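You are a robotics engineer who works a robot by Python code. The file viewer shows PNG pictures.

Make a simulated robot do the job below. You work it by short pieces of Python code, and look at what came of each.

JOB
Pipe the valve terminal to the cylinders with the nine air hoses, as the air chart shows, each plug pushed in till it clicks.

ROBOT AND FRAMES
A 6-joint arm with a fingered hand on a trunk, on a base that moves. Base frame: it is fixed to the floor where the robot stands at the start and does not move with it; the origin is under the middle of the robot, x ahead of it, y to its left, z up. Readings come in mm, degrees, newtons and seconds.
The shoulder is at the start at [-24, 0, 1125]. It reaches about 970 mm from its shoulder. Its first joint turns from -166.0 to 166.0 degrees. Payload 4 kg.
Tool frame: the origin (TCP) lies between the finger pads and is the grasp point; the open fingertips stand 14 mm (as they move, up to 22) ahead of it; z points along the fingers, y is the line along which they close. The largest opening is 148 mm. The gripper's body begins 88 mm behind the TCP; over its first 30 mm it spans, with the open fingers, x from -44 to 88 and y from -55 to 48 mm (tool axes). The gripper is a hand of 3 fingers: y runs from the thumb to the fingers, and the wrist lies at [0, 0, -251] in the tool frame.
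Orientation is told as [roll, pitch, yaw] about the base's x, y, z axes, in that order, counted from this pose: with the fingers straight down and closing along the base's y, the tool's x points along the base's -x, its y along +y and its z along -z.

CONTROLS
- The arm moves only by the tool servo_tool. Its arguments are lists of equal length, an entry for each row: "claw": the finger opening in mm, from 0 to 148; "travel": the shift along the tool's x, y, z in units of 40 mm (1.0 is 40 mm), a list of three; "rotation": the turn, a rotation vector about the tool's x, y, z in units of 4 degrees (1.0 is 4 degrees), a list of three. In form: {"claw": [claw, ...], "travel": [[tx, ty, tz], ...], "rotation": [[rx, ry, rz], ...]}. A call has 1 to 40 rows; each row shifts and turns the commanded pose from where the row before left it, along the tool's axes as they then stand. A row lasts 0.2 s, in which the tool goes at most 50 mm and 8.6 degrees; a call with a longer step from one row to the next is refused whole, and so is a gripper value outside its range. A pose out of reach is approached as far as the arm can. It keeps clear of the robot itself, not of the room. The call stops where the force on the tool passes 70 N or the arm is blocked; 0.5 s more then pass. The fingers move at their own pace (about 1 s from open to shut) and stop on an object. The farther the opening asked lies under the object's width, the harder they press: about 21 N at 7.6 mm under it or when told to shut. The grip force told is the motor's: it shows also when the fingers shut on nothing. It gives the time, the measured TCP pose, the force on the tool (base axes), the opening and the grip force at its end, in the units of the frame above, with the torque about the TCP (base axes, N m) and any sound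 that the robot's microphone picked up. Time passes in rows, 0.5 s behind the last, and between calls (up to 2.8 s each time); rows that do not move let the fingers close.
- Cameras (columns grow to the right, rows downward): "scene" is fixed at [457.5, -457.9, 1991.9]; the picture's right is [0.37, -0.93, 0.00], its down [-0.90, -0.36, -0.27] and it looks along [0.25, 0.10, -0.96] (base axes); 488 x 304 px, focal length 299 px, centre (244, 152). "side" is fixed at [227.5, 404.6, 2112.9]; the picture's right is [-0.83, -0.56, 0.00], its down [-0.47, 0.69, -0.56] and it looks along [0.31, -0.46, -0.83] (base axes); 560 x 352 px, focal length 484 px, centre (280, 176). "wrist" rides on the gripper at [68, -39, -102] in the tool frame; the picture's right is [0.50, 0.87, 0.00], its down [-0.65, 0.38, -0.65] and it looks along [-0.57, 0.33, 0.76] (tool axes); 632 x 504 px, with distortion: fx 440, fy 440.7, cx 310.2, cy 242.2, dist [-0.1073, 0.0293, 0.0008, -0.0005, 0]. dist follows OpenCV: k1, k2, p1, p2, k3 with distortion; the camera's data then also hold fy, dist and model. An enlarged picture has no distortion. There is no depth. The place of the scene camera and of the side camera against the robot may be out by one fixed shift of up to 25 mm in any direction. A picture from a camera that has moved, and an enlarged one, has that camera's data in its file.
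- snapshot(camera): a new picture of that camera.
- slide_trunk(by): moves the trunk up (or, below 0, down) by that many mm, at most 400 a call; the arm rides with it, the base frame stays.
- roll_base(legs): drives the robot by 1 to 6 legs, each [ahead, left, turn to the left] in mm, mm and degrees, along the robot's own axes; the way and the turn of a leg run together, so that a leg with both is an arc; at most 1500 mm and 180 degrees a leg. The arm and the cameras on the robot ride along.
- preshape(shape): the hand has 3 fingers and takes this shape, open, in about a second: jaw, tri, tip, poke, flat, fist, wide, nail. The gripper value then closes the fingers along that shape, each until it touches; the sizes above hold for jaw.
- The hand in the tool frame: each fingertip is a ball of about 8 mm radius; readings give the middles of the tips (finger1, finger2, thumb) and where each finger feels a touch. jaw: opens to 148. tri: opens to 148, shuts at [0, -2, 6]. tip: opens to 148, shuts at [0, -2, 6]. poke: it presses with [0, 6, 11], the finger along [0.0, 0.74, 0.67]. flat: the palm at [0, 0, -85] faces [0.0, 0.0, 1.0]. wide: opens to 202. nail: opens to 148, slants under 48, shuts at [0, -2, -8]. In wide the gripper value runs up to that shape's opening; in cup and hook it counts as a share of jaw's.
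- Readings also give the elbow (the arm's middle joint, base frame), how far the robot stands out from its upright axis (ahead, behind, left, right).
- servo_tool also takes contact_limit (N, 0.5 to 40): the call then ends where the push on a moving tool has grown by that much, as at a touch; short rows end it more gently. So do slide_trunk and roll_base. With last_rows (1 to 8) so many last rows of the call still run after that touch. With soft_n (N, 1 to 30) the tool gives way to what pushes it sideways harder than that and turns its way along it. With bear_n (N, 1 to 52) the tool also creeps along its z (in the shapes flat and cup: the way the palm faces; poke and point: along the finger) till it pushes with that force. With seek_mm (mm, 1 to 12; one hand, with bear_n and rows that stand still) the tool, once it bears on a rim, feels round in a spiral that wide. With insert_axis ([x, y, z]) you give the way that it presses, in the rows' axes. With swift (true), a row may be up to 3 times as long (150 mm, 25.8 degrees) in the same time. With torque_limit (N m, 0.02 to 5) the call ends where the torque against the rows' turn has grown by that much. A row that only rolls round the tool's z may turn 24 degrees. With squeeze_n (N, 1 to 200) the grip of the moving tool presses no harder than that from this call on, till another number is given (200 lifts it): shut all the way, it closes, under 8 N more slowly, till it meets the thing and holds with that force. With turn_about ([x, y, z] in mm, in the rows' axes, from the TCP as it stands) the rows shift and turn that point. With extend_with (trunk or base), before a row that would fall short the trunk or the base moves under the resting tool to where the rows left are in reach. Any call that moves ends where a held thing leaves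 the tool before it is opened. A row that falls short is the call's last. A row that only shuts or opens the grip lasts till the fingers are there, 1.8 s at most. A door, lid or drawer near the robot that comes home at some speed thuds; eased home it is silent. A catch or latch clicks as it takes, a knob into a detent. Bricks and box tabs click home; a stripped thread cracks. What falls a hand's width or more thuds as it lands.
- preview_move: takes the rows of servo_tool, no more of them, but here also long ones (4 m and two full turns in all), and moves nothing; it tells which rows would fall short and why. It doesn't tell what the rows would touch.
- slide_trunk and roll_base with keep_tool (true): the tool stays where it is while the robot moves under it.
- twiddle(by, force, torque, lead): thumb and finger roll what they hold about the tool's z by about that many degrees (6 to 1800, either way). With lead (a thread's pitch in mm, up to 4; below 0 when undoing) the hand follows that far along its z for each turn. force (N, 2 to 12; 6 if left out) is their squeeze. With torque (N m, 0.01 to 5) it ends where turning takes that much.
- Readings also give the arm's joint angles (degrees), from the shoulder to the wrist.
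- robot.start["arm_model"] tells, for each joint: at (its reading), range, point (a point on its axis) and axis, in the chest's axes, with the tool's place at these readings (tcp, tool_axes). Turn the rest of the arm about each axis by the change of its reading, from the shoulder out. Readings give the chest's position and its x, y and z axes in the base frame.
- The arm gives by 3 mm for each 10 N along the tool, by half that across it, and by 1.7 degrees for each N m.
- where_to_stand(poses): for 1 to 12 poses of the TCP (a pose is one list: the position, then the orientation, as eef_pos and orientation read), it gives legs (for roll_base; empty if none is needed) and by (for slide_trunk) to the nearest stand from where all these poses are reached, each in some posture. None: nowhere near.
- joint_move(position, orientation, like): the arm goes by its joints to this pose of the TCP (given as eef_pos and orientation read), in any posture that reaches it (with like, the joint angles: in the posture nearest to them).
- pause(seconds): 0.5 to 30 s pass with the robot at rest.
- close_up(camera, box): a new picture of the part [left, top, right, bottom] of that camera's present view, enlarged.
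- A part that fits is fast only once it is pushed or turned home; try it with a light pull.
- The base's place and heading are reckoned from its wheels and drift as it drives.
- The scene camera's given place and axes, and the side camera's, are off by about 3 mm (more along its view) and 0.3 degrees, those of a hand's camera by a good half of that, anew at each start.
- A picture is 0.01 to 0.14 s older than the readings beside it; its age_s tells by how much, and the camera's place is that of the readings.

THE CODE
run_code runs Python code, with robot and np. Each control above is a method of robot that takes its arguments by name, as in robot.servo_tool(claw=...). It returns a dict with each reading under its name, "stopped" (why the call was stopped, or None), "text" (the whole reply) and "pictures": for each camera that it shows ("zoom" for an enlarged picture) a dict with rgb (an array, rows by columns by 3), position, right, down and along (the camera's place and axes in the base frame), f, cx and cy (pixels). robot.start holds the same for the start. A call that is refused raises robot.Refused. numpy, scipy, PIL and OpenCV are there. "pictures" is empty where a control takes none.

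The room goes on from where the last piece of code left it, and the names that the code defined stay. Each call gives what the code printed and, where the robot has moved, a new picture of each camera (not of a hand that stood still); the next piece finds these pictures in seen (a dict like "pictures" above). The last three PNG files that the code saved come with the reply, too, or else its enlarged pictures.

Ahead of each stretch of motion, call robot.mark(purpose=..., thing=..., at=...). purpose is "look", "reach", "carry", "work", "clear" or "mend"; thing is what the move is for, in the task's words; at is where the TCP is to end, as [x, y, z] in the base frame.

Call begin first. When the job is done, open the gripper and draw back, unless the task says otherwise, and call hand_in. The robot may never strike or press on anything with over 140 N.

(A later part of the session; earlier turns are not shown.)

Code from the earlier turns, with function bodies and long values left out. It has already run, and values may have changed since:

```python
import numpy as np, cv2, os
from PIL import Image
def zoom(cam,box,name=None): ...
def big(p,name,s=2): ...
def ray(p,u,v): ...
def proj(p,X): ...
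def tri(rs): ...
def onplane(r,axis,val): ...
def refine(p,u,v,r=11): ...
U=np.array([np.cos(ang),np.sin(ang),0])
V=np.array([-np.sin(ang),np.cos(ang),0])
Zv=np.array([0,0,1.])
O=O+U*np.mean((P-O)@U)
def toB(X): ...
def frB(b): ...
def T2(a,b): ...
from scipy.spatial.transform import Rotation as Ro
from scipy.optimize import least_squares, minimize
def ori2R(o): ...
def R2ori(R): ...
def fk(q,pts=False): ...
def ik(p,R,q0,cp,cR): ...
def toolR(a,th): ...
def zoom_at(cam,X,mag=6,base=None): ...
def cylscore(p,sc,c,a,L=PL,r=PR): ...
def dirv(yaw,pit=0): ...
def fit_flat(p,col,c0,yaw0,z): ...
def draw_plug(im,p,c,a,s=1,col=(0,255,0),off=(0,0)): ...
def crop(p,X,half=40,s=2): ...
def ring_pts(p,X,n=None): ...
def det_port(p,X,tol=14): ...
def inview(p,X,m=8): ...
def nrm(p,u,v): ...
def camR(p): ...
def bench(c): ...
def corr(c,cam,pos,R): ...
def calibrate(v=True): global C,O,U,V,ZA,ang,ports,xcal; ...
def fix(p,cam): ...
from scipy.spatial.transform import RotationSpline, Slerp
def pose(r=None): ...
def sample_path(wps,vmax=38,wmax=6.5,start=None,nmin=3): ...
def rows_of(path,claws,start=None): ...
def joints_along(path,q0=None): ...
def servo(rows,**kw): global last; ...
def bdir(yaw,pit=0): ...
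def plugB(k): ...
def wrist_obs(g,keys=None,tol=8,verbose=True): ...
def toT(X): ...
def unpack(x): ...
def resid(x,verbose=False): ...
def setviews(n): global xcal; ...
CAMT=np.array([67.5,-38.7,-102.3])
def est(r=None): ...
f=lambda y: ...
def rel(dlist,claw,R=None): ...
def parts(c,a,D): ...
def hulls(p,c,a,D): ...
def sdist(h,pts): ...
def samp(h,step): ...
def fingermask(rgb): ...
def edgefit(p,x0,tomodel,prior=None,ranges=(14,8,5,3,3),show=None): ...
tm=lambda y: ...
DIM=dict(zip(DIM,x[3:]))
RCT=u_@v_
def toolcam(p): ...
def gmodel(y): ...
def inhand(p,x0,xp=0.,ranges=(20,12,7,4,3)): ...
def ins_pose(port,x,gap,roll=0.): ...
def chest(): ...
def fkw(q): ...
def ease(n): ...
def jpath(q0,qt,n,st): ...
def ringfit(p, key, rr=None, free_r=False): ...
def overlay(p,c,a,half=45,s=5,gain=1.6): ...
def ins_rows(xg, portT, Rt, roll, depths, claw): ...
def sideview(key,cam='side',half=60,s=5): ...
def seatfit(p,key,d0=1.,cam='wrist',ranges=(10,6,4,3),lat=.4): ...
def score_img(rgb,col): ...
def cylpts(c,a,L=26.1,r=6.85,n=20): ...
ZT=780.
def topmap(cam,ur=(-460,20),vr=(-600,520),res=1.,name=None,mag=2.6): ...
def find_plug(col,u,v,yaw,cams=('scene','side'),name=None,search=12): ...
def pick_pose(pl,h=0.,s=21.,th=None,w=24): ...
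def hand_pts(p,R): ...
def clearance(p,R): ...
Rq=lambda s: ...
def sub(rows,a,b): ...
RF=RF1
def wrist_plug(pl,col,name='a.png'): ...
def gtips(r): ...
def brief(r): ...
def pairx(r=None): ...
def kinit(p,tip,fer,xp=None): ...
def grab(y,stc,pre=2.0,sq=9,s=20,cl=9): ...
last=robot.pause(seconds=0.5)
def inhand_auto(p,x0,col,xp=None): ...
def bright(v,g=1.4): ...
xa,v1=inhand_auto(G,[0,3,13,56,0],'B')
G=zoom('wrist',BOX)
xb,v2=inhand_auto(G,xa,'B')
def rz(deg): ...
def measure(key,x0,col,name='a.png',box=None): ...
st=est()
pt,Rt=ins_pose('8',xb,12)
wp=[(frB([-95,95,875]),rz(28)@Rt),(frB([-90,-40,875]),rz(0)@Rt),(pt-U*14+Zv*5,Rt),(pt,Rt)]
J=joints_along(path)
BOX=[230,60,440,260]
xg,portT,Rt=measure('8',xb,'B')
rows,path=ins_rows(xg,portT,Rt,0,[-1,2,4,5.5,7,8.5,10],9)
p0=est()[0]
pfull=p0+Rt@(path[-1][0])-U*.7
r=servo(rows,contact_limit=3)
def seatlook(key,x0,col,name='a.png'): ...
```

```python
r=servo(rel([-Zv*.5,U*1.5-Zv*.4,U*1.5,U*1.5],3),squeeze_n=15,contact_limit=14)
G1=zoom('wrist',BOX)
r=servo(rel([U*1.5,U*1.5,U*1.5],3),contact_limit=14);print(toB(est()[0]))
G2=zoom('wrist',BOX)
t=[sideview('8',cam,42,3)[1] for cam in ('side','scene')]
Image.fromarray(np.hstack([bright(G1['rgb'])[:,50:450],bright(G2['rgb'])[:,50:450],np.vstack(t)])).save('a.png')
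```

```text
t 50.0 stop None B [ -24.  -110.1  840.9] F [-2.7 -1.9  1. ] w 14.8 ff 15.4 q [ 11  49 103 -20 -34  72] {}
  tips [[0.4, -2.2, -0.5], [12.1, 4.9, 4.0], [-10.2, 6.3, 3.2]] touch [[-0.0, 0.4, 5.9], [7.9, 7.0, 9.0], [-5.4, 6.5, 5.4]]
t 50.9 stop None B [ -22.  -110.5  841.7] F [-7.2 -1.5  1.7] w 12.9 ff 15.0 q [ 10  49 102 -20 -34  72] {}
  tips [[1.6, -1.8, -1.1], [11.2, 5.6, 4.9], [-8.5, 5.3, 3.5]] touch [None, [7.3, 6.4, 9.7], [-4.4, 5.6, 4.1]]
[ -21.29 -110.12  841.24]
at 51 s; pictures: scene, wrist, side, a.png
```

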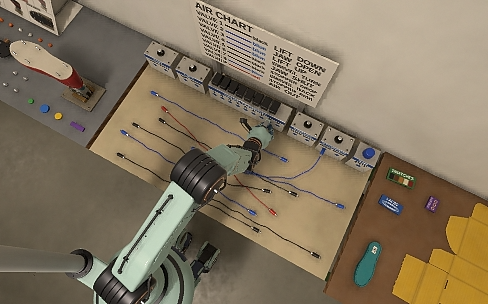

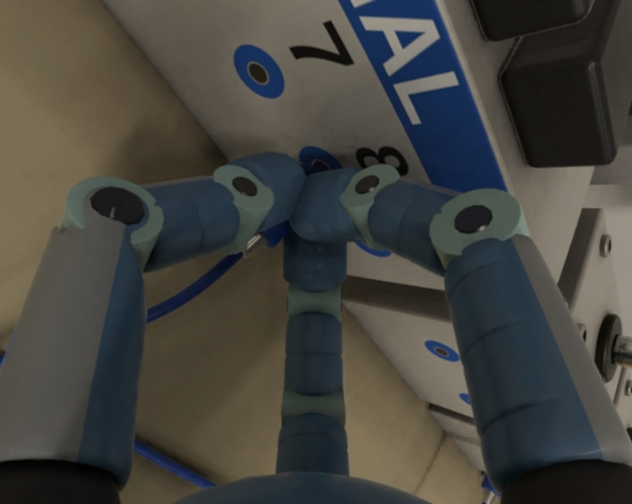

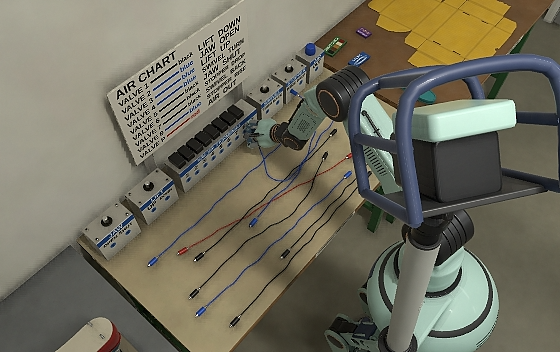

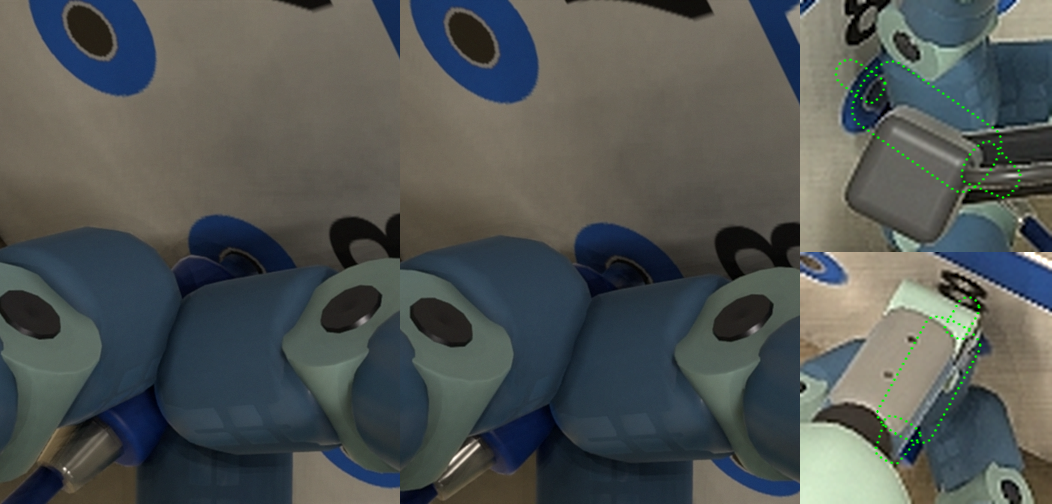

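```python
G3=zoom('wrist',[225,130,385,275])
Image.fromarray(cv2.resize(bright(G3['rgb'],2.0),None,fx=1.7,fy=1.7,interpolation=cv2.INTER_CUBIC)).save('a.png')
pf=fix(zoom_at('side',ports['8']-U*25-C['side'][:3]),'side')
Image.fromarray(np.hstack(overlay(pf,ports['8']-U*(13+6),U,70,4,1.5)[:2])).save('b.png')
```

```text
at 51 s; pictures: a.png, b.png
```

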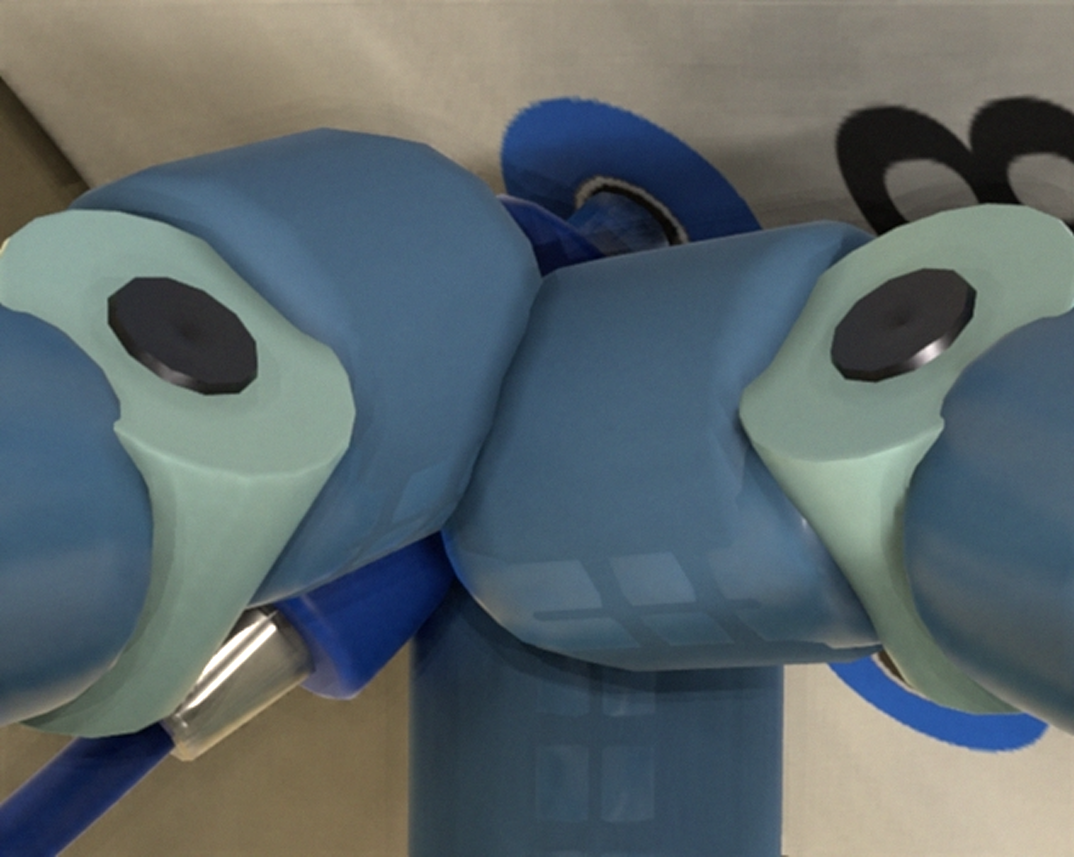

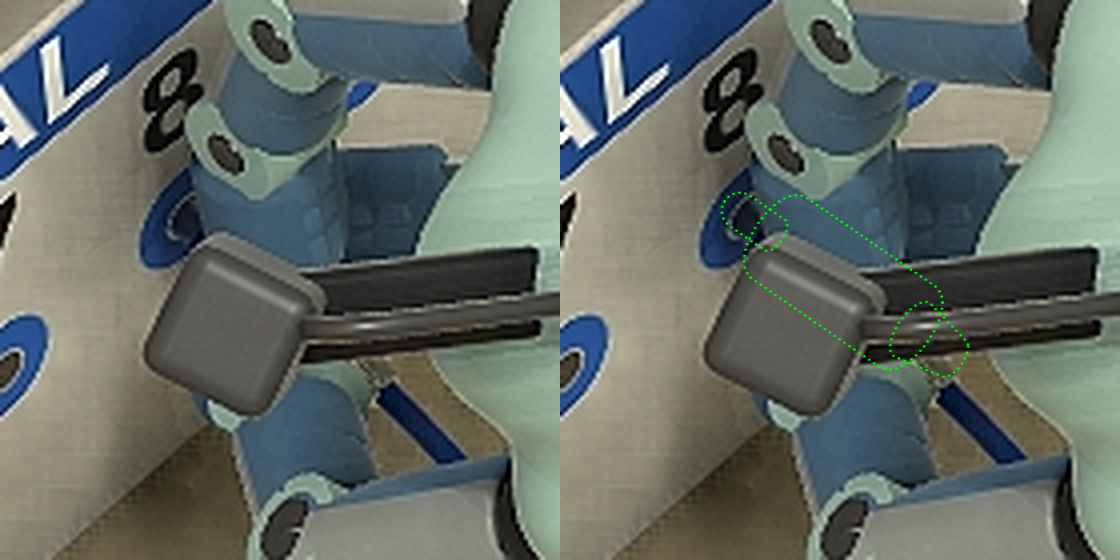

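```python
pf=fix(G3,'wrist');pfs=fix(zoom_at('side',ports['8']-U*25-C['side'][:3]),'side')
u0,v0=proj(pfs,ports['8']-U*19)[0];off=np.array([int(u0-70),int(v0-70)]);fs=off+np.array([384,389])/4
def tmh(y):
    a=bdir(y[1],y[2]);return ports['8']-a*(y[0]+DIM['L']/2),a,DIM
def f(y):
    c,a,D=tmh(y);e=c-a*(D['L']/2+D['fl']);sft=np.r_[y[3:6]]
    return np.r_[(proj(pf,e+sft)[0]-np.array([168,735])/1.7)/3,(proj(pf,ports['8']+sft)[0]-np.array([633,222])/1.7)/5,(proj(pfs,e)[0]-fs)/.7,sft/1.]
s=least_squares(f,[5,0,15,0,0,0]);print(s.x,s.fun.round(1))
c,a,D=tmh(s.x);im=bright(G3['rgb'],2)
for h in hulls(pf,c+s.x[3:6],a,DIM):
    for q in samp(h,7)[0]: cv2.circle(im,tuple(((q-.5)*16).astype(int)),10,(0,255,0),-1,cv2.LINE_AA,4)
Image.fromarray(im).save('a.png')
p,R=est();Rg=R@RF;print('plug in grip',Rg.T@(c-p),Rg.T@a)
```

```text
[ 5.46 -1.55  8.56  1.33 -0.08  0.77] [-0.7 -0.5  0.7  1.3  0.6 -1.1  1.3 -0.1  0.8]
plug in grip [ 0.66 10.08 11.16] [ 0.03 -0.71  0.71]
at 51 s; pictures: a.png
```

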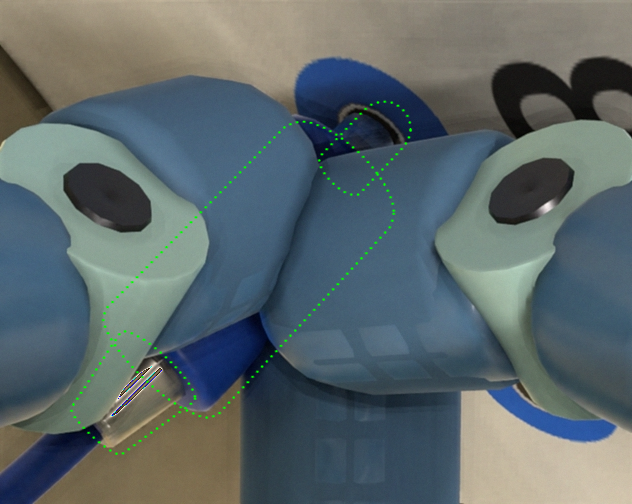

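```python
robot.mark(purpose='mend',thing='blue hose plug into VALVE 8',at=(est()[0]+U*5+Zv*4).tolist())
r=servo(rel([Zv*2+V*.3,Zv*2+U*.5+V*.3,U*1.5,U*1.5],3),contact_limit=12);print(toB(est()[0]))
G3=zoom('wrist',[225,130,385,275])
pf=fix(zoom_at('side',ports['8']-U*25-C['side'][:3]),'side')
Image.fromarray(np.hstack([bright(G3['rgb'],2),overlay(pf,ports['8']-U*(13+0),U,63,4,1.5)[1]])).save('a.png')
```

```text
t 52.6 stop stopped in row 4: the held thing left the tool; the commanded pose is now the measured one B [ -16.5 -109.3  846. ] F [ 0.2 -1.2  2. ] w 10.0 ff 15.3 q [ 10  49 101 -21 -33  73] {'stopped in row 4': 'the held thing left the tool; the commanded pose is now the measured one'}
  tips [[-0.5, -3.8, 1.1], [6.6, 1.0, 2.7], [-7.5, 4.8, 3.6]] touch []
[ -15.86 -109.3   846.15]
at 53 s; pictures: scene, wrist, side, a.png
```

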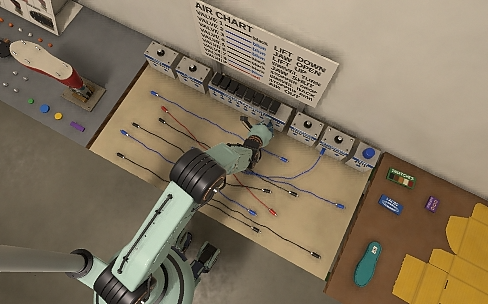

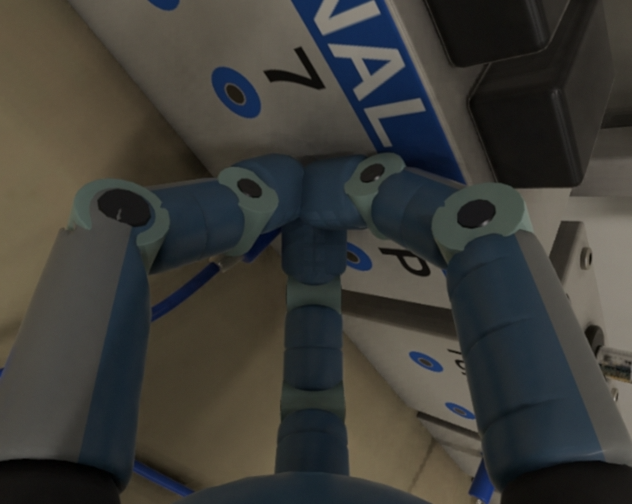

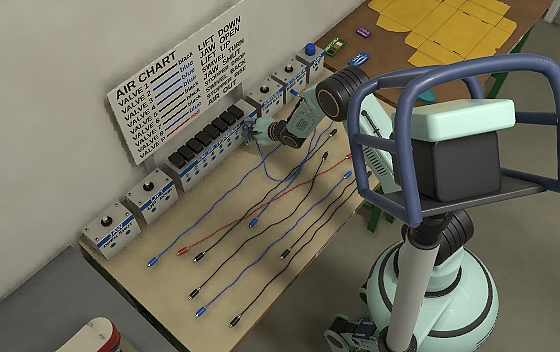

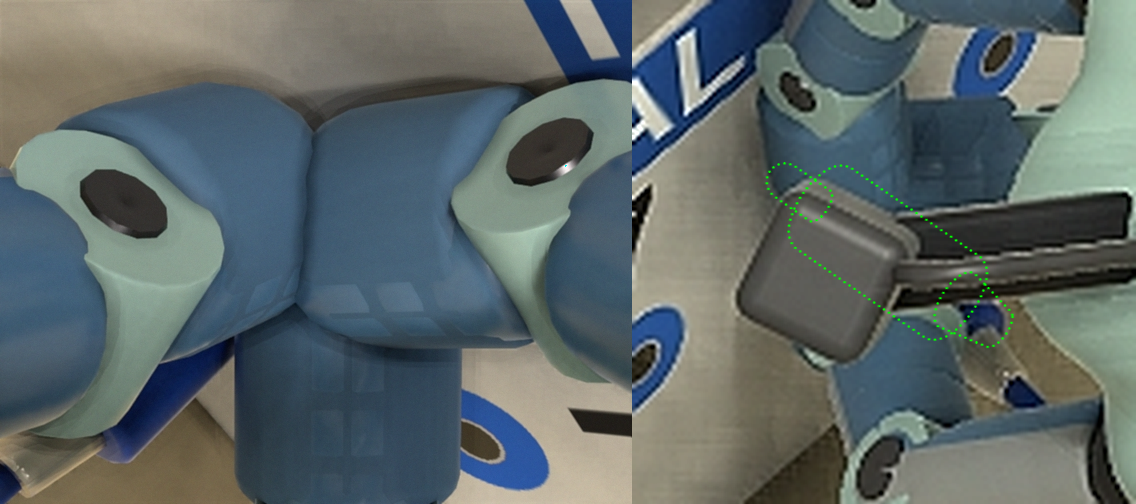

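```python
G4=zoom('wrist',[180,150,380,320]);pf=fix(G4,'wrist');pfs=fix(zoom_at('side',ports['8']-U*25-C['side'][:3]),'side')
u0,v0=proj(pfs,ports['8']-U*13)[0];off=np.array([int(u0-63),int(v0-63)]);fs=off+np.array([1013-632,380])/4
pf3=fix(G3,'wrist');fw=proj(pf,onplane(ray(pf3,18,480),2,820))[0]
def f(y):
    c,a,D=tmh(y);e=c-a*(D['L']/2+D['fl']);sft=np.r_[y[3:6]]
    return np.r_[(proj(pf,e+sft)[0]-fw)/3,(proj(pfs,e)[0]-fs)/.7,sft/.7]
s=least_squares(f,[5,0,15,0,0,0]);print(s.x,s.fun.round(1))
c,a,D=tmh(s.x);im=bright(G4['rgb'],1.7)
for h in hulls(pf,c+s.x[3:6],a,DIM):
    for q in samp(h,7)[0]: cv2.circle(im,tuple(((q-.5)*16).astype(int)),10,(0,255,0),-1,cv2.LINE_AA,4)
Image.fromarray(np.hstack([im,overlay(pfs,c,a,63,4,1.5)[1]])).save('a.png')
p,R=est();Rg=R@RF;print('plug in grip',Rg.T@(c-p),Rg.T@a,toB(c))
```

```text
[ 6.61 -5.55  3.08 -0.04 -0.62  0.36] [-0.4 -0.3  0.3 -0.5 -0.1 -0.9  0.5]
plug in grip [ 1.34 16.74  7.58] [ 0.11 -0.63  0.77] [ -19.56 -108.99  828.18]
at 53 s; pictures: a.png
```

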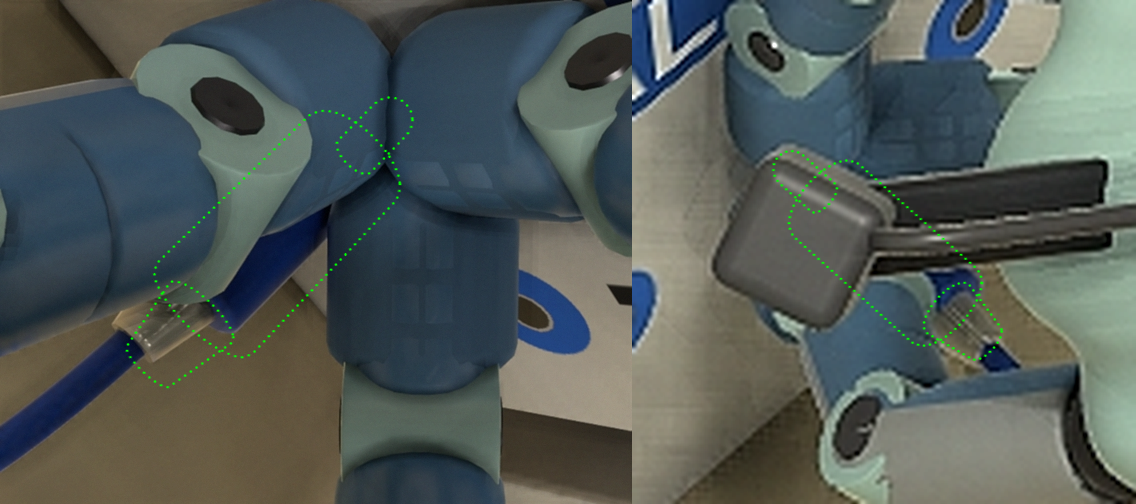

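```python
fw=np.array([132,338.])
s=least_squares(f,[5,0,15,0,0,0]);print(s.x,s.fun.round(1))
c,a,D=tmh(s.x);im=bright(G4['rgb'],1.7)
for h in hulls(pf,c+s.x[3:6],a,DIM):
    for q in samp(h,7)[0]: cv2.circle(im,tuple(((q-.5)*16).astype(int)),10,(0,255,0),-1,cv2.LINE_AA,4)
Image.fromarray(np.hstack([im,overlay(pfs,c,a,63,4,1.5)[1]])).save('a.png')
p,R=est();Rg=R@RF;print('plug in grip',Rg.T@(c-p),Rg.T@a,toB(c));hang=s.x.copy()
```

```text
[ 4.29 -2.68 11.25  0.23  1.28 -0.67] [ 0.7  0.6 -0.7  0.9  0.3  1.8 -1. ]
plug in grip [ 2.54 17.1  10.98] [ 0.06 -0.74  0.67] [ -17.   -110.09  825.86]
at 53 s; pictures: a.png
```

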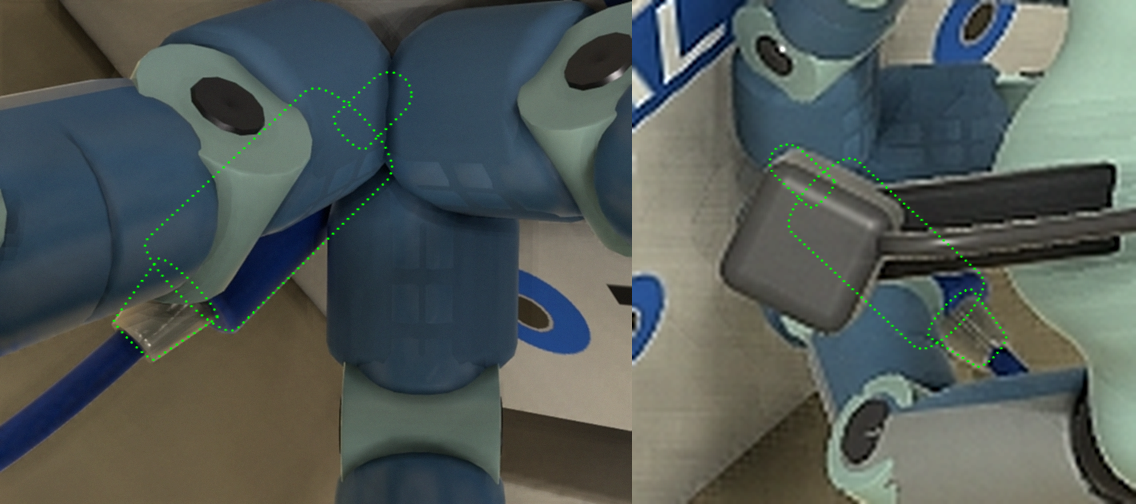

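```python
def Rins(th,roll=0): return Ro.from_rotvec(U*np.radians(roll)).as_matrix()@toolR(U,th)@RF.T
def slerp(Ra,Rb,s): return Slerp([0,1],Ro.from_matrix([Ra,Rb]))(s).as_matrix()
st=est();p0,Ra=st;Rb=Rins(72);pb=frB([-27.2,-109.9,828.4])
path=[(p0-U*7,Ra),(p0-U*12-Zv*3,slerp(Ra,Rb,.2)),(pb+Zv*7-U*1,slerp(Ra,Rb,.55)),(pb+Zv*1.5,slerp(Ra,Rb,.88)),(pb,Rb)]
print(joints_along(path).round(0),[clearance(*q) for q in path])
r=servo(rows_of(path,[14,24,24,24,24],st));print(toB(est()[0]))
G4=zoom('wrist',BOX);x,vis=seatfit(G4,'8',4,ranges=(8,5,3))
pf=fix(G4,'wrist');c,a,D=tmh(hang);im=bright(G4['rgb'],1.6)
for h in hulls(pf,c,a,DIM):
    for q in samp(h,7)[0]: cv2.circle(im,tuple(((q-.5)*16).astype(int)),10,(0,255,0),-1,cv2.LINE_AA,4)
Image.fromarray(im).save('a.png')
```

```text
[[ 11.  49. 103. -21. -34.  72.   0.]
 [ 11.  50. 105. -18. -41.  69.   0.]
 [ 11.  54. 105. -15. -51.  66.   0.]
 [ 11.  58. 105. -13. -60.  64.   0.]
 [ 11.  59. 104. -13. -63.  64.   0.]] [(-3, 45), (3, 42), (5, 33), (6, 26), (6, 24)]
t 54.6 stop None B [ -26.7 -112.4  829.2] F [-0.3  0.4 -0.4] w 24.1 ff 0.1 q [ 11  59 104 -12 -63  64] {}
  tips [[-0.1, -20.2, 5.5], [16.9, 9.9, 5.7], [-17.2, 9.8, 6.4]] touch []
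[ -26.01 -111.87  828.65]
8 wrist gap,v,z,yaw,pitch [ 5.94  0.9   0.04 -3.16 -2.59] sd [0.36 0.21 0.22 0.4  0.35] [1.0, 0.98, 0.54] [10, 62, 4]
at 55 s; pictures: scene, wrist, side, a.png
```

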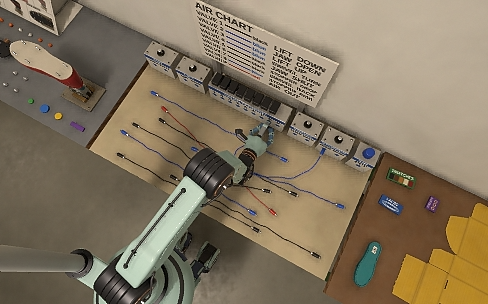

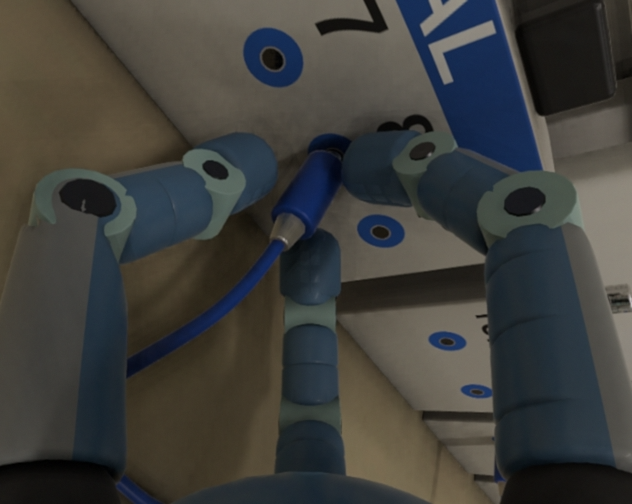

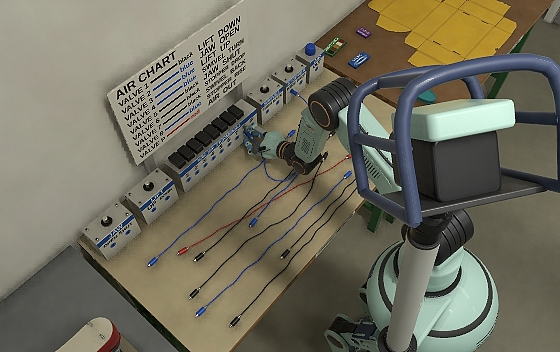

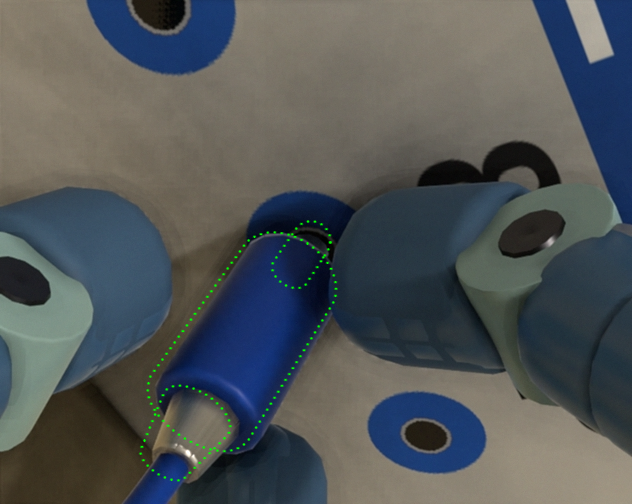

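```python
def hangfit(key,G,y0):
    pf=fix(G,'wrist');xr,X0,Rt,e,T=ringfit(G,key) if False else (None,)*5
    def tm(y):
        a=bdir(y[1],y[2]);return ports[key]+y[3]*U+y[4]*V+y[5]*Zv-a*(y[0]+DIM['L']/2),a,DIM
    best=None
    for d in (0,-5,5):
        y,sd,rms,n,vis=edgefit(pf,np.r_[y0[0],y0[1],y0[2]+d,0,0,0],tm,prior=lambda y:y[3:6]/.7,ranges=(14,8,5,3))
        sc_=sum(m/(1+(e or 9)**2/1.5) for m,e in zip(n,rms))
        if best is None or sc_>best[0]: best=(sc_,y,sd,rms,n,vis)
    _,y,sd,rms,n,vis=best;c,a,_=tm(y);R=camR(G)@RCT.T;p=G['position']-R@CAMT;Rg=R@RF
    print('hang',y.round(1),sd.round(1),rms,n,'in grip',(Rg.T@(c-p)).round(1),(Rg.T@a).round(2));return y,c,a,(p,R),vis
y,c,a,stc,vis=hangfit('8',G4,[4.5,0,7]);Image.fromarray(bright(vis,1.6)).save('a.png')
```

```text
hang [ 5.2 -3.8  7.1  0.5 -0.7 -0.3] [0.7 0.4 0.5 0.7 0.2 0.2] [1.51, 0.5, 1.01] [14, 92, 10] in grip [-0.9 -0.8  7.7] [ 0.06 -0.42  0.91]
at 55 s; pictures: a.png
```

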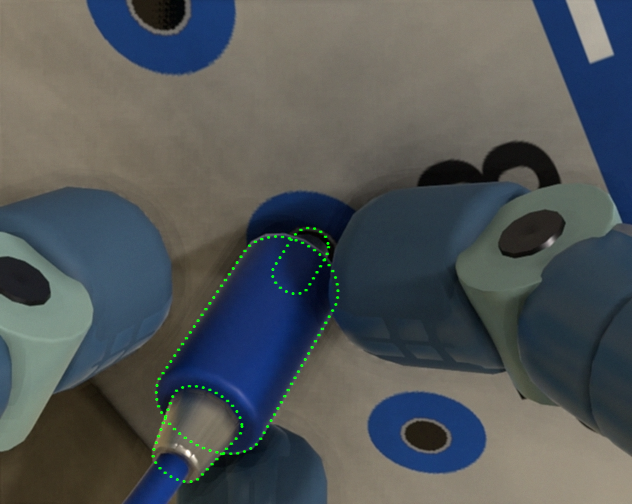

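```python
p0,Ra=stc;p1=p0-a*3.5+V*1.2+Zv*.3
r=servo(rows_of([(p1,Ra),(p1,Ra),(p1,Ra)],[20,4,4],stc),squeeze_n=200)
piv=c+a*(DIM['L']/2+y[0]);ax=np.cross(a,U);rv=ax/np.linalg.norm(ax)*np.arcsin(np.linalg.norm(ax))
path=[]
for f_,d in [(.5,0),(1,.5),(1,2),(1,3.5),(1,5),(1,6.5),(1,8),(1,9)]:
    Q=Ro.from_rotvec(rv*f_).as_matrix();path.append((piv+Q@(p1-piv)+U*d,Q@Ra))
robot.mark(purpose='work',thing='blue hose plug into VALVE 8',at=path[4][0].tolist())
r=servo(rows_of(path,4,(p1,Ra)),contact_limit=20);print(toB(est()[0]),toB(path[4][0]))
G=zoom('wrist',BOX);t=[sideview('8',cam,42,3)[1] for cam in ('side','scene')]
Image.fromarray(np.hstack([bright(G['rgb']),np.vstack(t)])).save('a.png')
```

```text
t 56.0 stop None B [ -28.6 -109.8  829. ] F [ 0.6 -0.   1.1] w 11.7 ff 21.1 q [ 10  59 105 -12 -64  63] {}
  tips [[-1.5, -13.1, 4.9], [11.1, 5.8, 5.4], [-9.5, 5.1, 4.6]] touch [[-0.2, -9.4, 7.6], [6.1, 2.9, 3.9], [-6.2, 3.7, 3.5]]
t 57.8 stop None B [ -25.7 -112.6  833.5] F [-10.5   0.9   6.4] w 12.4 ff 20.8 q [ 12  55 104 -20 -52  67] {}
  tips [[-0.7, -12.9, 4.3], [10.7, 5.8, 4.8], [-9.5, 5.1, 4.6]] touch [[1.0, -9.2, 8.5], [6.3, 3.4, 3.5], [-5.8, 4.2, 4.5]]
[ -25.74 -111.89  833.89] [ -23.53 -111.75  831.8 ]
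at 58 s; pictures: scene, wrist, side, a.png
```

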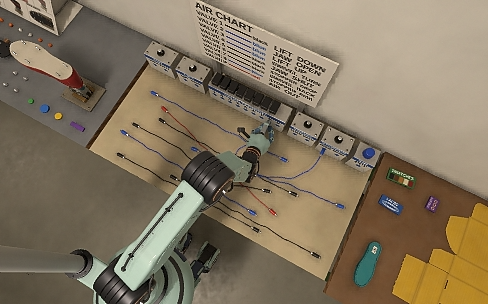

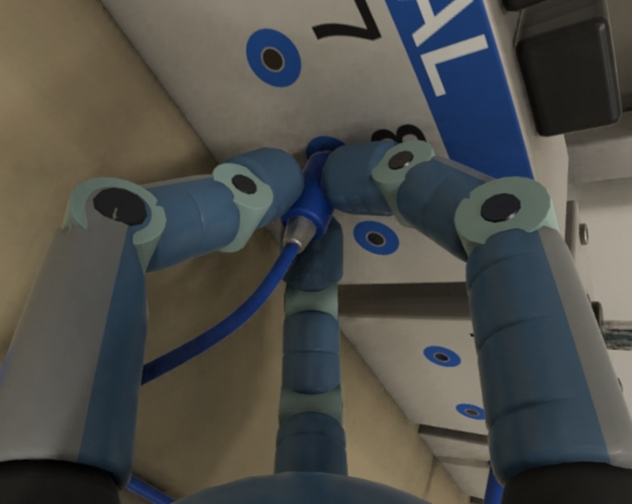

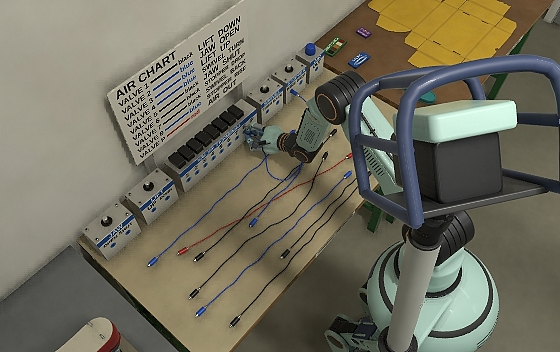

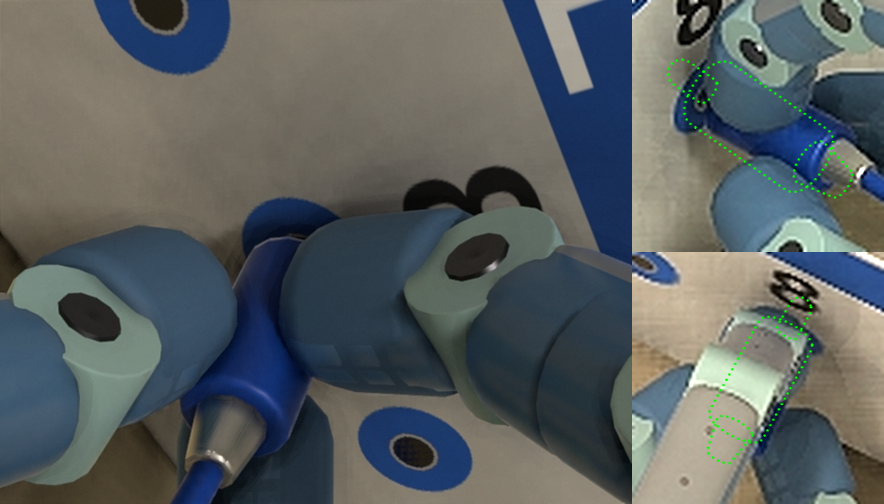

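```python
y,c,a,stc,vis=hangfit('8',G,[4,0,-7])
pfs=fix(zoom_at('side',ports['8']-U*25-C['side'][:3]),'side')
Image.fromarray(np.hstack([bright(vis,1.6),overlay(pfs,c,a,50,5,1.5)[1][:500].copy() if False else cv2.resize(overlay(pfs,c,a,50,5,1.5)[1],(504,504))])).save('a.png')
print(last['orientation'],last['wrist_torque'],toB(O+stc[1][:,2]))
```

```text
hang [2.4 5.9 7.4 0.3 0.1 1.7] [0.7 0.6 0.9 0.7 0.2 0.4] [0.46, 0.57, 0.78] [8, 41, 13] in grip [ 2.1  0.3 11.8] [-0.04 -0.53  0.84]
[46.9, 51.9, -128.8] [0.0, -0.16, 0.03] [ 0.91  0.06 -0.42]
at 58 s; pictures: a.png
```

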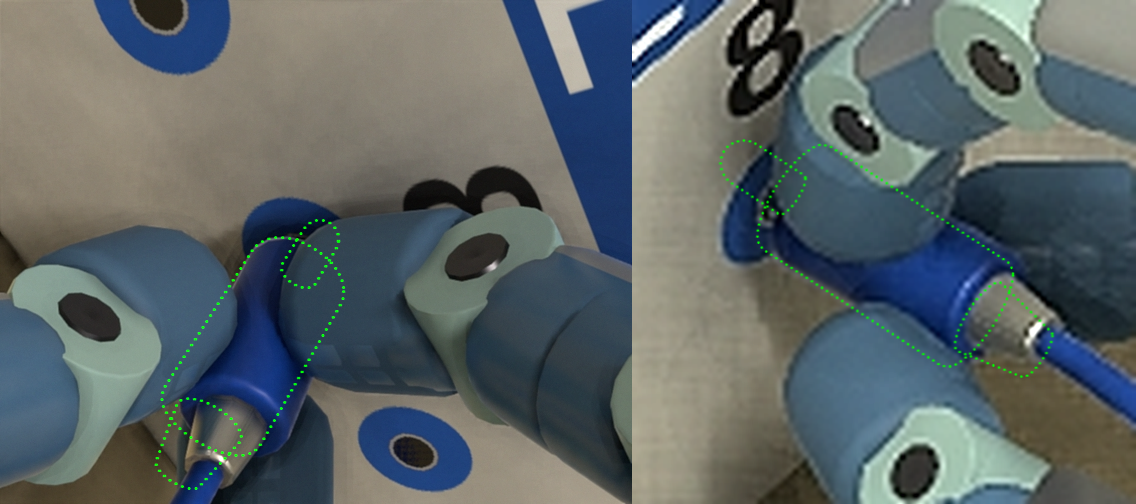

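```python
def hang_kp(key,G,fw,pfs=None,fs=None,y0=(4,0,0)):
    pf=fix(G,'wrist')
    def tm(y):
        a=bdir(y[1],y[2]);return ports[key]+y[3]*U+y[4]*V+y[5]*Zv-a*(y[0]+DIM['L']/2),a,DIM
    def f(y):
        c,a,D=tm(y);e=c-a*(D['L']/2+D['fl'])
        return np.r_[(proj(pf,e)[0]-fw)/2,(proj(pfs,e-y[3]*U-y[4]*V-y[5]*Zv)[0]-fs)/.6 if pfs else (y[0]-y0[0])/1,y[3:6]/.6]
    y=least_squares(f,np.r_[y0,0,0,0]).x;print('kp',y.round(1))
    y,sd,rms,n,vis=edgefit(pf,y,tm,prior=lambda y:np.r_[y[3:6]/.7,f(y)[2:-3]],ranges=(7,5,3))
    c,a,_=tm(y);R=camR(G)@RCT.T;p=G['position']-R@CAMT;Rg=R@RF
    print('hang',y.round(1),sd.round(1),rms,n,'in grip',(Rg.T@(c-p)).round(1),(Rg.T@a).round(2));return y,c,a,(p,R),vis
u0,v0=proj(pfs,c)[0];fs=np.array([int(u0-50),int(v0-50)])+np.array([1041-632,331])/5.04
y,c,a,stc,vis=hang_kp('8',G,np.array([207,468.]),pfs,fs)
Image.fromarray(np.hstack([bright(vis,1.6),cv2.resize(overlay(pfs,c-y[3]*U-y[4]*V-y[5]*Zv,a,50,5,1.5)[1],(504,504))])).save('a.png')
```

```text
kp [ 3.7  3.7 -5.4  0.4  0.5 -0.1]
hang [ 2.9  4.7 -2.9  0.2  0.4  1.1] [0.4 0.5 0.5 0.4 0.2 0.3] [1.0, 0.02, 0.47] [7, 31, 10] in grip [ 1.6 -1.4 10.1] [-0.02 -0.37  0.93]
at 58 s; pictures: a.png
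```

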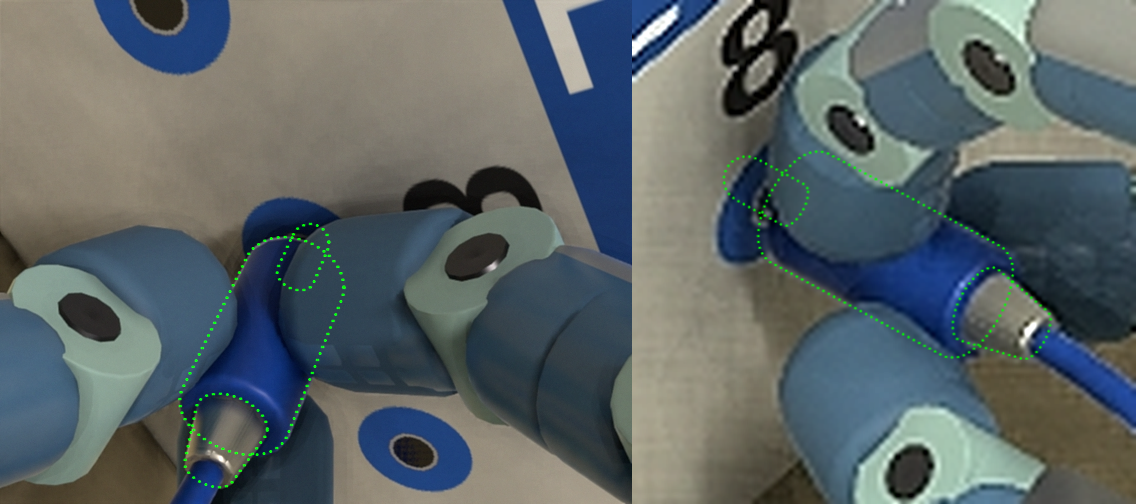

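```python
p0,Ra=est();piv=ports['8'];a=bdir(4,-4);ax=np.cross(a,U);rv=ax/np.linalg.norm(ax)*np.arcsin(np.linalg.norm(ax))
pin=p0+Ra@RF@np.array([0,0,5.]);path=[]
for f_,d in [(.5,0),(1,0),(1,1.5),(1,3),(1,4.5),(1,6)]:
    Q=Ro.from_rotvec(rv*f_).as_matrix();Q2=Ro.from_rotvec(-V*np.radians(7*f_)).as_matrix()
    path.append((piv+Q@(pin+Q2@(p0-pin)-piv)+U*d,Q@Q2@Ra))
print(toB(O+path[-1][1][:,2]),clearance(*path[-1]))
r=servo(rows_of(path,4,(p0,Ra)),contact_limit=15);print(toB(est()[0]),r['wrist_torque'])
G=zoom('wrist',BOX);t=[sideview('8',cam,42,3)[1] for cam in ('side','scene')]
Image.fromarray(np.hstack([bright(G['rgb']),np.vstack(t)])).save('a.png')
```

```text
[ 0.97 -0.01 -0.24] (1, 26)
t 59.4 stop None B [ -21.6 -109.6  829.2] F [-12.2   1.6   4.3] w 13.2 ff 20.7 q [ 10  61 102 -11 -67  63] {'heard': 'snap'}
  tips [[-0.7, -12.9, 4.3], [10.7, 5.8, 4.8], [-9.5, 5.1, 4.6]] touch [[1.0, -8.9, 7.3], [6.7, 3.3, 4.0], [-4.9, 3.4, 3.0]]
[ -21.13 -109.14  829.14] [0.0, -0.08, -0.01]
at 59 s; pictures: scene, wrist, side, a.png
```

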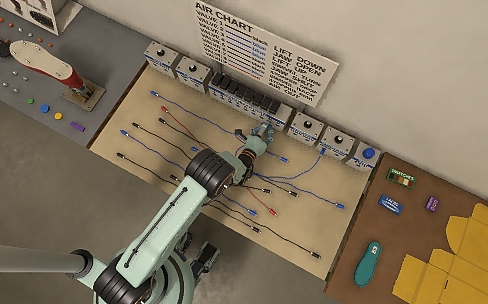

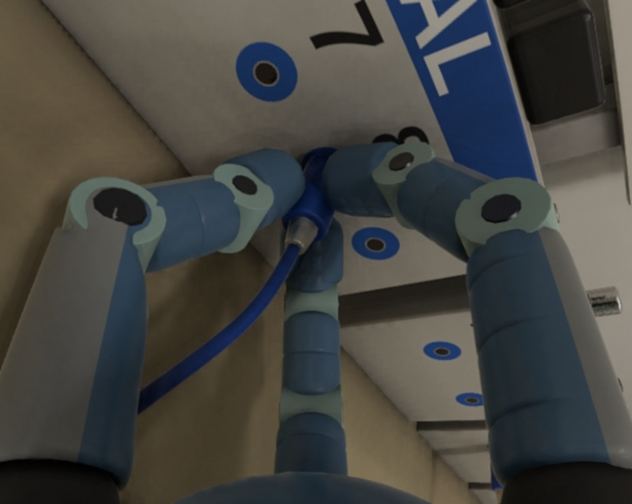

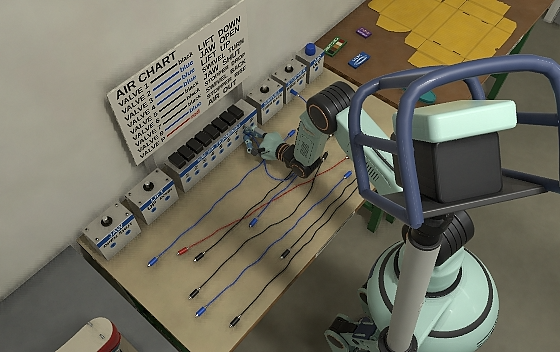

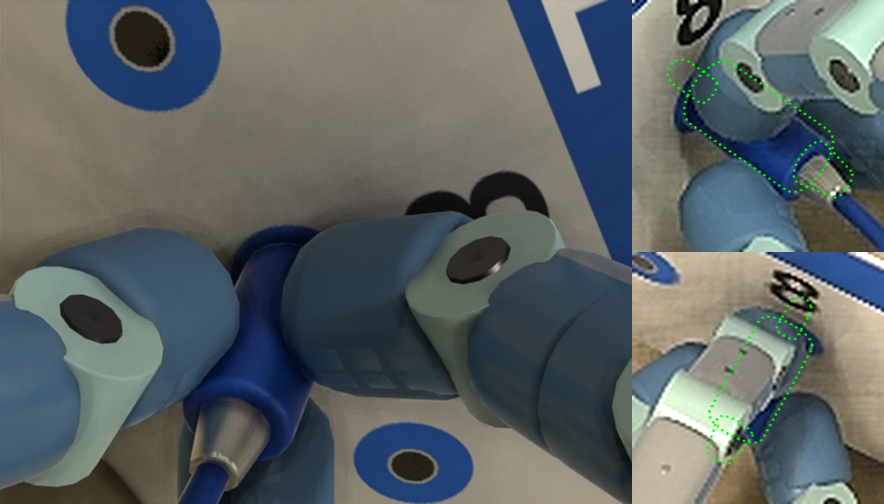

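```python
r=servo(rel([-U*2.5,-U*2.5,-U*1.5,[0,0,0],[0,0,0]],4))
a=topmap('side');b=topmap('scene',mag=2.6);Image.fromarray(np.vstack([a,b])).save('a.png')
```

```text
t 60.5 stop None B [ -21.7 -110.2  829.8] F [-0.9  1.5  1.1] w 13.2 ff 21.6 q [ 10  61 103 -11 -68  63] {}
  tips [[-0.7, -12.9, 4.3], [10.7, 5.8, 4.8], [-9.5, 5.1, 4.6]] touch [[1.3, -8.2, 5.4], [6.6, 3.7, 4.6], [-4.9, 2.6, 3.6]]
at 61 s; pictures: scene, wrist, side, a.png
```

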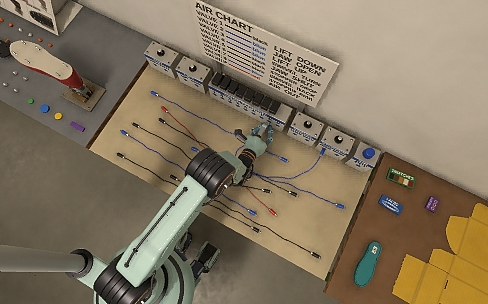

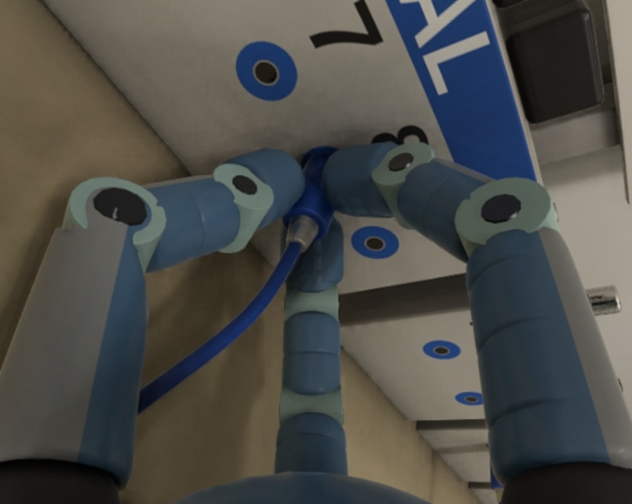

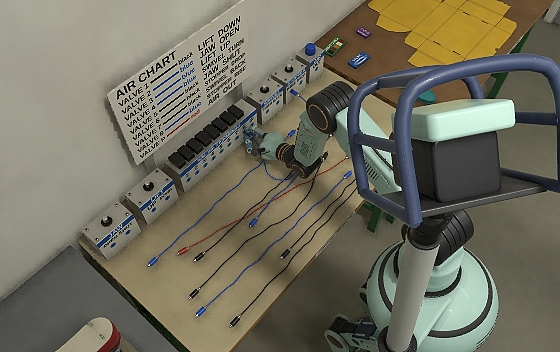

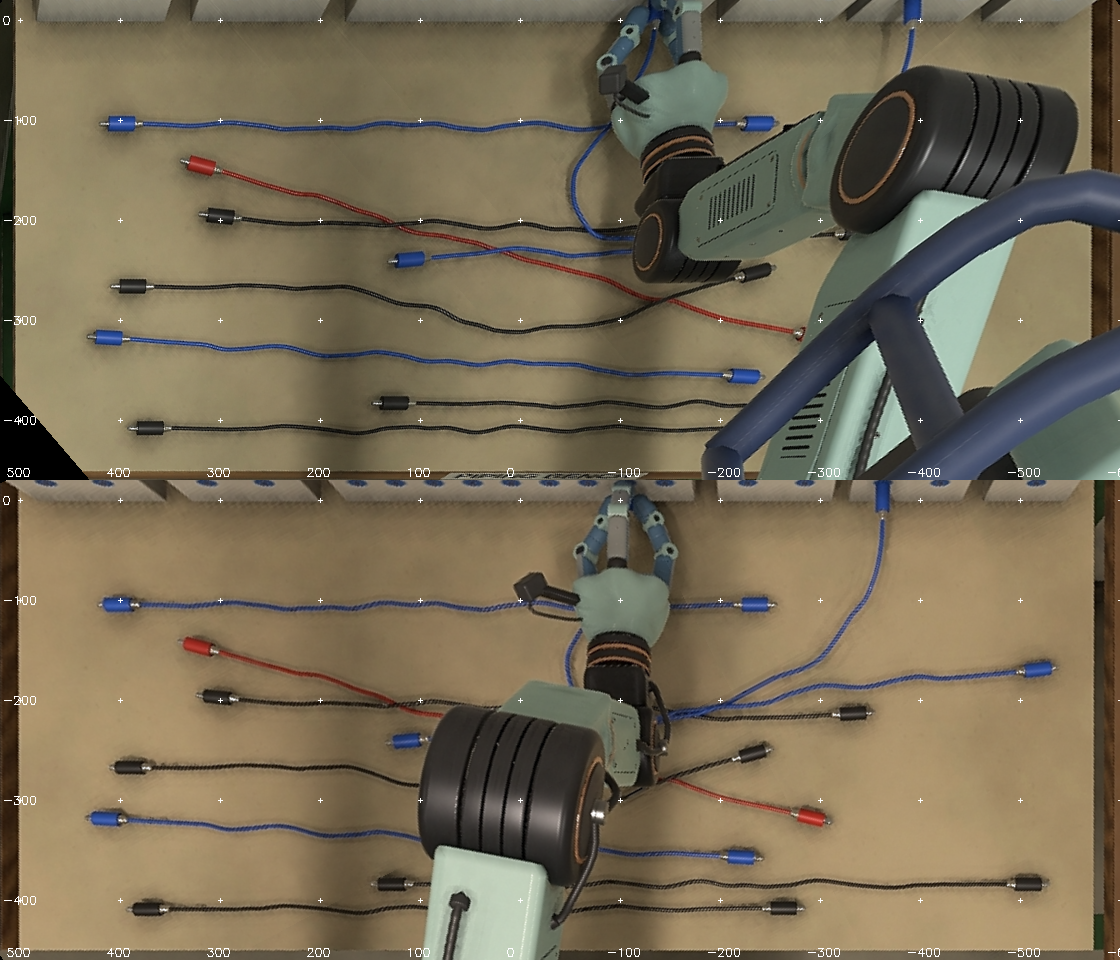

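```python
r=servo(rel([-U*2,-U*1.5,[0,0,0],[0,0,0]],4))
pl=find_plug('B',-106,399.6,90.5,search=4)
def transit(pl,lift=120,hov=12,w=24,first=None,vmax=42,go=True,mid=None):
    st=est();p0,Ra=st;ph,Rh=pick_pose(pl,hov,s=20);b0=toB(p0);bh=toB(ph)
    dv=bh[1]-b0[1];d=np.linalg.norm((bh-b0)[:2])
    w1=p0-U*24+Zv*4;w2=frB([min(b0[0]-55,-75),b0[1]+dv*.12,ZT+lift]);w3=frB([bh[0]+(b0[0]-70-bh[0])*.15,bh[1]-dv*.12,ZT+lift*.8])
    wp=[(w1,Ra),(w2,slerp(Ra,Rh,.22))]+(mid or [])+[(w3,slerp(Ra,Rh,.9)),(ph,Rh)]
    path,fr=sample_path(wp,vmax=vmax,wmax=8,start=st);path=[(p0+U*1.5,Ra)]+path
    J=joints_along(path);cl=np.array([clearance(*q) for q in path[3:]])
    print(len(path),'jmin',J.min(0).round(),'jmax',J.max(0).round(),'dq',np.abs(np.diff(J,axis=0)).max(0).round(),'clear',cl[:,0].min(),cl[:-3,1].min())
    rows=rows_of(path,w,st)
    if not go: return rows
    assert J[:,6].max()<1 and cl[:,0].min()>5
    r=servo(rows);print(toB(est()[0]).round(1),bh.round(1));return r
robot.mark(purpose='reach',thing='left plug of the second blue hose',at=pick_pose(pl,0,s=20)[0].tolist())
if toB(O+np.array(last['mean force']))[0]>2:
    r=transit(pl)
    y,stc=wrist_plug(pl,'B');topmap('scene',name='b.png')
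```

```text
t 61.4 stop None B [ -22.  -110.1  829.9] F [4.1 0.3 0.1] w 13.1 ff 20.7 q [ 10  61 103 -11 -68  63] {}
  tips [[-0.7, -12.9, 4.3], [10.7, 5.0, 5.3], [-9.5, 5.1, 4.6]] touch [[0.9, -8.1, 5.8], [6.6, 3.0, 4.4], [-5.0, 2.3, 4.6]]
scene [-105.3  399.4   90.3] fill 0.63 edge [-105.3  399.    89.7] [0.3, 0.1, 0.14] [4, 18, 5]
side [-105.5  399.5   89.4] fill 0.79 edge [-105.4  399.3   89.6] [0.07, 0.01, 0.04] [7, 31, 7]
18 jmin [ -19.   45.   62. -105.  -72.   62.    0.] jmax [ 14.  68. 117. -11. -49. 113.   0.] dq [4. 6. 9. 9. 3. 8. 0.] clear 48 68
t 65.4 stop None B [-104.8  392.2  810.8] F [ 0.4 -0.4 -0.4] w 24.8 ff 0.2 q [ -19   69   62 -105  -52  113] {}
  tips [[-0.1, -19.4, 5.5], [17.5, 9.5, 6.8], [-17.8, 9.9, 5.8]] touch []
[-104.2  392.3  810.7] [-105.4  391.3  812. ]
wrist plug [-103.3  401.9   89.9] [-103.3  401.    89.9] [0.46, 0.48, 0.55] [27, 88, 32] vs [-105.4  399.1   89.7]
at 65 s; pictures: scene, wrist, side, a.png, b.png
```

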